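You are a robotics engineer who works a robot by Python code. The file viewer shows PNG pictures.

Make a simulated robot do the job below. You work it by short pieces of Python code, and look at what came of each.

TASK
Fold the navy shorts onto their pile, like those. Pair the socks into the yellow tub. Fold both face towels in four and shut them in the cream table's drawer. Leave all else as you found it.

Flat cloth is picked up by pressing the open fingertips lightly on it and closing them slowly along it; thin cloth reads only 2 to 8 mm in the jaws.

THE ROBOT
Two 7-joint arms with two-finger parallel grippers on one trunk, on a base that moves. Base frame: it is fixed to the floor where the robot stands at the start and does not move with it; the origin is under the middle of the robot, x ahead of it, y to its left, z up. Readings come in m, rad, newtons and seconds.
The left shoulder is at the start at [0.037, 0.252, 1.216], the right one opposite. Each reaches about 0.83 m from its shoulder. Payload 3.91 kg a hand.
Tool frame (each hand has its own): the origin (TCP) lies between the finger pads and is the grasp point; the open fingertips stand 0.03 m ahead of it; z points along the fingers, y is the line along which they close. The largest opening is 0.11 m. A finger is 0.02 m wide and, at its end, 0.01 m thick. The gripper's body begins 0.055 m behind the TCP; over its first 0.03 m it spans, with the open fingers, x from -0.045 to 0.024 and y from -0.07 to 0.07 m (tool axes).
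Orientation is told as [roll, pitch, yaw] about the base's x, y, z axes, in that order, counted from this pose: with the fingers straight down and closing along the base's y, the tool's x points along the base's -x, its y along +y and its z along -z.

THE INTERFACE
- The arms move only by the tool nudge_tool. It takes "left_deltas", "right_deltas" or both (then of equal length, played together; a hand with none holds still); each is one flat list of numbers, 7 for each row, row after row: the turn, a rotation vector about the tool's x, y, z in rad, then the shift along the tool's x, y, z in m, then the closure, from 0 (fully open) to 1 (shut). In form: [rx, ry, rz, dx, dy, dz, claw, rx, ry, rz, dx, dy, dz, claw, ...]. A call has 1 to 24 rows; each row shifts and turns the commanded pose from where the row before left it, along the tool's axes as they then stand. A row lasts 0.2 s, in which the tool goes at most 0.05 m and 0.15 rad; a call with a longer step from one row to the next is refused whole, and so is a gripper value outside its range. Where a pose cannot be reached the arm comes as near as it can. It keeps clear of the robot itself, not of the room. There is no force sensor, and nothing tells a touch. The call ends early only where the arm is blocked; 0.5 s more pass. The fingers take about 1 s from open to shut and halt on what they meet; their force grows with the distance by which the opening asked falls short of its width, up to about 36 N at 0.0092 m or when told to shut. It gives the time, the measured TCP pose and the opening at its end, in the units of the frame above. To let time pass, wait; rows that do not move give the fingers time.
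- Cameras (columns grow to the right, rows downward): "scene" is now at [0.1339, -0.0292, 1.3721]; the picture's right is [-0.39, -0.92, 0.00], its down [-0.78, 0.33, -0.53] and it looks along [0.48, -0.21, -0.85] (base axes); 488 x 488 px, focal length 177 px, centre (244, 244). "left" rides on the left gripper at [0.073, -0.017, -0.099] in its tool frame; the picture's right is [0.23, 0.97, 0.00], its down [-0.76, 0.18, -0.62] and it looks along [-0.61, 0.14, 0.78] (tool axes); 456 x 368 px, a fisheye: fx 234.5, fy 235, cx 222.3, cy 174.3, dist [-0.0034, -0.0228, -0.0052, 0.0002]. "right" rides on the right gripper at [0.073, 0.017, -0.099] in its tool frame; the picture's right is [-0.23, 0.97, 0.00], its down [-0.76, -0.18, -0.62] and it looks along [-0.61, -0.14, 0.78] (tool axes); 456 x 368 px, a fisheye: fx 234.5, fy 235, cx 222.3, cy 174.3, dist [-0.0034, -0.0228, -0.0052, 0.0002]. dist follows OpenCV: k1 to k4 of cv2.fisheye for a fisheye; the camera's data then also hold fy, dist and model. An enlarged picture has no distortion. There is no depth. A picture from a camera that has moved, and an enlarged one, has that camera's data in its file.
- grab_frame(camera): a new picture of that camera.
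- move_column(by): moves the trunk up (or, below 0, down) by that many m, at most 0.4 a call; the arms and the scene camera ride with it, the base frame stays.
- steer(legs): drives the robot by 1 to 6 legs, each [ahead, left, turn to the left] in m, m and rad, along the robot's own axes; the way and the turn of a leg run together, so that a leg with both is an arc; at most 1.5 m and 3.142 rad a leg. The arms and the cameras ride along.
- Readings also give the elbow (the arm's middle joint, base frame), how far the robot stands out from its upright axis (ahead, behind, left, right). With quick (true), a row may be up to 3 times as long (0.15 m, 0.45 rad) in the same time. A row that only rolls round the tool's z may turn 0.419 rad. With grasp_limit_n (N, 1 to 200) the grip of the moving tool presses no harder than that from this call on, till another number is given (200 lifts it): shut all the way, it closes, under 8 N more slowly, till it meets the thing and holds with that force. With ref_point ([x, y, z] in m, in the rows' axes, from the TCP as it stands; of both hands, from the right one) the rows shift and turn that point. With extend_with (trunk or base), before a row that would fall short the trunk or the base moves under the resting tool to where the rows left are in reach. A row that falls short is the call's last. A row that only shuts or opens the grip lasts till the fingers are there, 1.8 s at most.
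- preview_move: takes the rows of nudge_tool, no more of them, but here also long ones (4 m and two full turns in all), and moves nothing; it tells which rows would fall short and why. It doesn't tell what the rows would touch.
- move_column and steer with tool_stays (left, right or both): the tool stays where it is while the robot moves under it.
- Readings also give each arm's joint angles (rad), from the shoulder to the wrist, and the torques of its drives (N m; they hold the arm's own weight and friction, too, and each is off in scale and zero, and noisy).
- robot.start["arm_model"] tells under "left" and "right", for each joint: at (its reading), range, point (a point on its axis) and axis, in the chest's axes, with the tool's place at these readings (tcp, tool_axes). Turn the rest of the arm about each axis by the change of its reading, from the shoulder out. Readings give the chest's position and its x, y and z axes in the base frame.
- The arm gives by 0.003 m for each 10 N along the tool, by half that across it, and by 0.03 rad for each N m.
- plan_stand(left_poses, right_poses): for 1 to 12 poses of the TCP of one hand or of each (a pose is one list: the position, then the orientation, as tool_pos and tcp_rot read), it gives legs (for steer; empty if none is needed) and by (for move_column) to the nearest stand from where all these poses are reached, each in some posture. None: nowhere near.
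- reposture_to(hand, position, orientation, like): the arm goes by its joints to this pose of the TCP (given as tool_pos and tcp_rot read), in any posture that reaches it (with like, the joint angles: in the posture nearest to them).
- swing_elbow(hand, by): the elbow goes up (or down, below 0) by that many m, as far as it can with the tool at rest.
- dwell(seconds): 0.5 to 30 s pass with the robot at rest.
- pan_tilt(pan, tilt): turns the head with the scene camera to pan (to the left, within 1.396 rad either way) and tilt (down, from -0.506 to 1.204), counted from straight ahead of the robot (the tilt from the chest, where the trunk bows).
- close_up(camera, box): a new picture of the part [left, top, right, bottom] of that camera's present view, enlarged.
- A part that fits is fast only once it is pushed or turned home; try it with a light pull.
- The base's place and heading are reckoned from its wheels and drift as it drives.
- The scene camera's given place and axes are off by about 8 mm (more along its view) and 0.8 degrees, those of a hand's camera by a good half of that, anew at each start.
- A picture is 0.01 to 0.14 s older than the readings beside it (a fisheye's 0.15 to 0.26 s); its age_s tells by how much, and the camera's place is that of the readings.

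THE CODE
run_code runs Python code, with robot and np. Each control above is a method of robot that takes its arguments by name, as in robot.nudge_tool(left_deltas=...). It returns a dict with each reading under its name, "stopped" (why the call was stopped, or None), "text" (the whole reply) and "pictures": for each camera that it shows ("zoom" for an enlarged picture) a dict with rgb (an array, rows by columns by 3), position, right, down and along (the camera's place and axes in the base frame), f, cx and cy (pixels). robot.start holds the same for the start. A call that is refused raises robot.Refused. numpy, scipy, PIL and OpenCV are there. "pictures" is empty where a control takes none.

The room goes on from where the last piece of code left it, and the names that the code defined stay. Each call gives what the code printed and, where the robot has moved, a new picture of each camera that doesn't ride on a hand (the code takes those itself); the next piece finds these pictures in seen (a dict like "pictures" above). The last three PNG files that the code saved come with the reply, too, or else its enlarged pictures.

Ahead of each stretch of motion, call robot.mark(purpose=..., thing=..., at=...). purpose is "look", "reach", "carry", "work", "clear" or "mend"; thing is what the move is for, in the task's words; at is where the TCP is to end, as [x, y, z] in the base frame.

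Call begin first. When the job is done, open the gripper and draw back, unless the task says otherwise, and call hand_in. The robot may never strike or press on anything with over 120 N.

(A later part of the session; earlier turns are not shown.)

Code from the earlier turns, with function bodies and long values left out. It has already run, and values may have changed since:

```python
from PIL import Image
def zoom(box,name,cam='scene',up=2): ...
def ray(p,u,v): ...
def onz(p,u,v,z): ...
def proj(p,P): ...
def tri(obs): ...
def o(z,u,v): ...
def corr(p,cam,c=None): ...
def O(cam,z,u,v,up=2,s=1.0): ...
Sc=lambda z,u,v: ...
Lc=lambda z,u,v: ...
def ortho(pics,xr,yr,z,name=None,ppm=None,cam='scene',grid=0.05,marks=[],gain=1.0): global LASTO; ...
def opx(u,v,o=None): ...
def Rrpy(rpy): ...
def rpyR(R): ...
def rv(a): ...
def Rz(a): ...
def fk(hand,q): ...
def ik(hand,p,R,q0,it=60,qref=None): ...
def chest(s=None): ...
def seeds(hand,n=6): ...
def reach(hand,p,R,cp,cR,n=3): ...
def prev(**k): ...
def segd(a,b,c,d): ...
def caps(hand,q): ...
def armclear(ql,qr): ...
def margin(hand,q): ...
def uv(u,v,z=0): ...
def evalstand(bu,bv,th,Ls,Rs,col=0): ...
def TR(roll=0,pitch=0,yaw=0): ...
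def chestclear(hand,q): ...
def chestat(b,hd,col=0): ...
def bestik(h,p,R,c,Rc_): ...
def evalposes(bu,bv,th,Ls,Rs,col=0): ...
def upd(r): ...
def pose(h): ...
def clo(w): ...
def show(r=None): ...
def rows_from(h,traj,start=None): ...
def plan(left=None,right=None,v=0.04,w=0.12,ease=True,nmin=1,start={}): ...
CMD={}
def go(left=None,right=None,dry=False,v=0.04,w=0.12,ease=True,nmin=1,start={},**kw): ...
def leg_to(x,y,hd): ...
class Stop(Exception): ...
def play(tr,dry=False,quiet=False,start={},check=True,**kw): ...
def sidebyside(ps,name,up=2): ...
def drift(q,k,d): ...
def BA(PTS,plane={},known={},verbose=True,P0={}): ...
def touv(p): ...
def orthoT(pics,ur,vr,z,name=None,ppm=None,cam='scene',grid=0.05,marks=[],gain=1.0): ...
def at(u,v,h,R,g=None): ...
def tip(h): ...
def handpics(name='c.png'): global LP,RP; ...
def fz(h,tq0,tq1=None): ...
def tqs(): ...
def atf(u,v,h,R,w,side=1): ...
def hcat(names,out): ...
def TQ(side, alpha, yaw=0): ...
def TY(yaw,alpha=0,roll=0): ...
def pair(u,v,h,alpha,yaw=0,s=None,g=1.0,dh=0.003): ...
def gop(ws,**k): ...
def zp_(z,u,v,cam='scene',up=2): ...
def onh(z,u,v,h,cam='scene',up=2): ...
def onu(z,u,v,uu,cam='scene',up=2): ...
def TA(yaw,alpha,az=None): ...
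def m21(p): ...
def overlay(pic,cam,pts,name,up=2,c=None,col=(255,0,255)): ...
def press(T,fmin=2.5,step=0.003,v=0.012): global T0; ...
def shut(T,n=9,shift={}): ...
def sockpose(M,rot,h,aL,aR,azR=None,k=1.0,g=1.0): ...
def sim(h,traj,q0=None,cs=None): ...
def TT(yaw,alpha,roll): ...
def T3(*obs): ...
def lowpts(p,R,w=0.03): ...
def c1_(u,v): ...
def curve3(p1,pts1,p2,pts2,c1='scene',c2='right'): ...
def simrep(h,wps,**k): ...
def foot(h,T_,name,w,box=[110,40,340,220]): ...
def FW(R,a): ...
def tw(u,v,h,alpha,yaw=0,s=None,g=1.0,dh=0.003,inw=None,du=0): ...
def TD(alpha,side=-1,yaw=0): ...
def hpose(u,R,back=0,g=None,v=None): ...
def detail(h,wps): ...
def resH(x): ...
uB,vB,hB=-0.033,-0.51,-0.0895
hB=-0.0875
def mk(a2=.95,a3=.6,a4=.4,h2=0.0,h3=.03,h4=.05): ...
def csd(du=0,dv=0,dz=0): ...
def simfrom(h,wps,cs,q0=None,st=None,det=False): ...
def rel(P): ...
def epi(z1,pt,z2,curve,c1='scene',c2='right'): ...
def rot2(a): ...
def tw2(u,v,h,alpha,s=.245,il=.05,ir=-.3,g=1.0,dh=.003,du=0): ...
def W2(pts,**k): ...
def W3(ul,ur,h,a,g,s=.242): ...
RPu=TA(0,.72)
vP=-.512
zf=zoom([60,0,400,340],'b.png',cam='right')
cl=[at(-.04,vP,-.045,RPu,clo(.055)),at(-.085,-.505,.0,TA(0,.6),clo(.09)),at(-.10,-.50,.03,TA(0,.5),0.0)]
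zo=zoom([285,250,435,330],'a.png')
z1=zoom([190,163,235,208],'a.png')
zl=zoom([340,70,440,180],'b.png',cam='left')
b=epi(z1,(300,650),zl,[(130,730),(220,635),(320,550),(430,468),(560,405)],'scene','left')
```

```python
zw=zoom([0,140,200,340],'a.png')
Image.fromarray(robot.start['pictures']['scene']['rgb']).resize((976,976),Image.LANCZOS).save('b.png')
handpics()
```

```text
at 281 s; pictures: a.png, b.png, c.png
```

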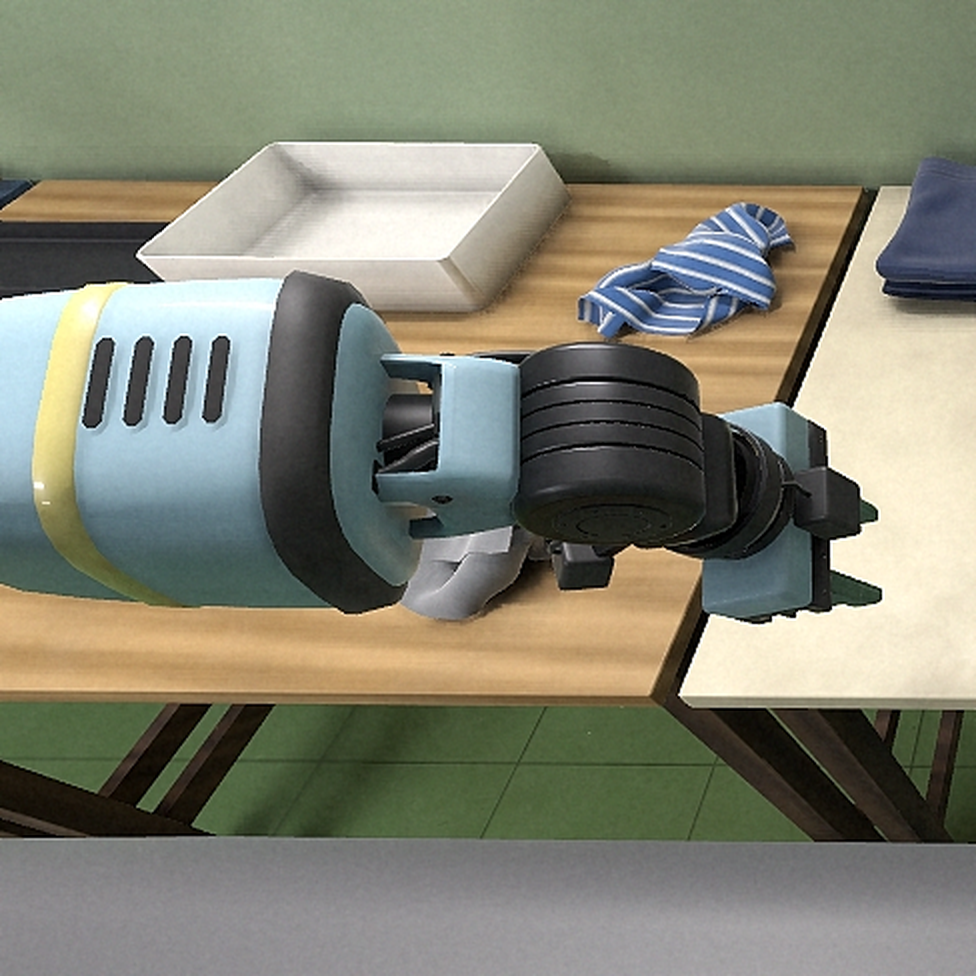

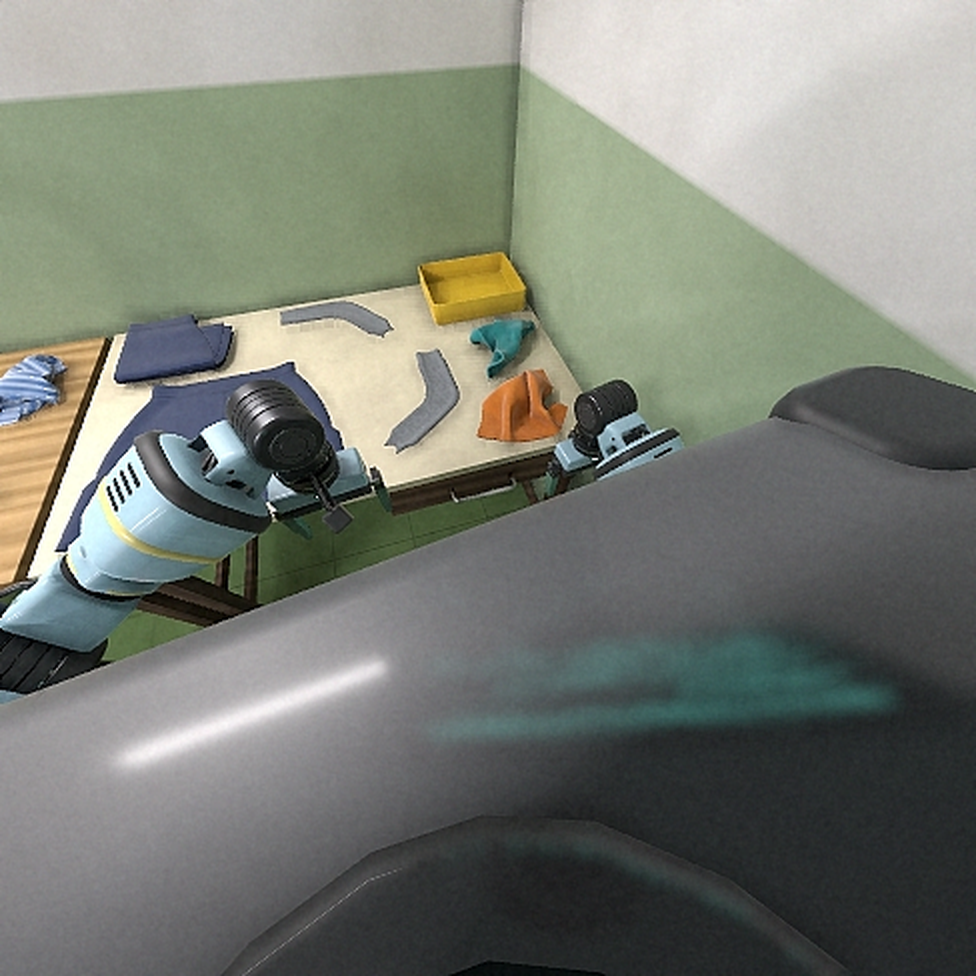

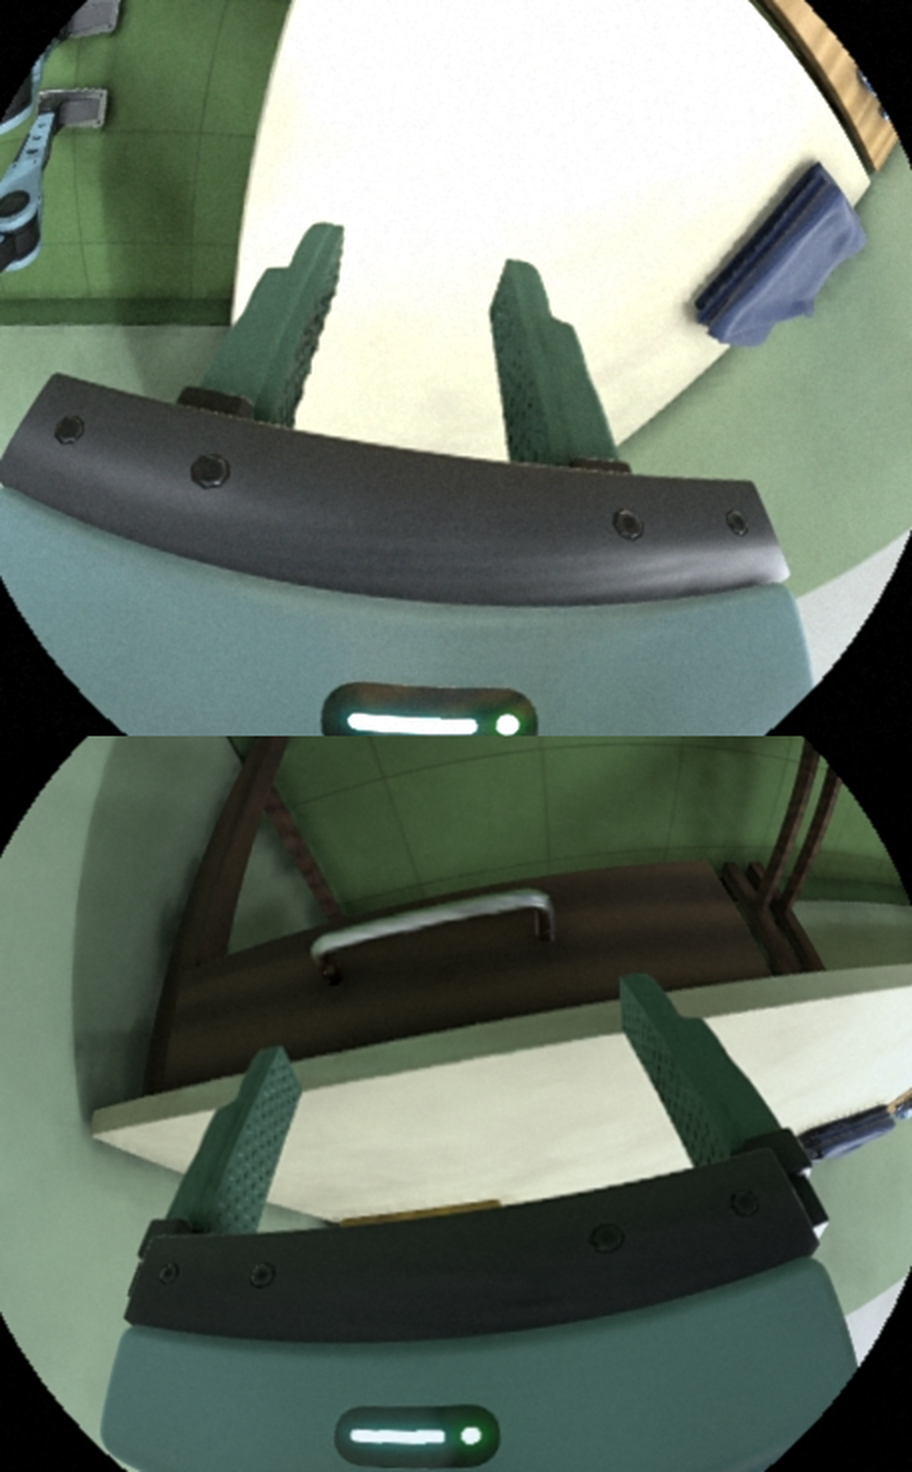

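Request:
hand_in()

```text
Handed in.
```

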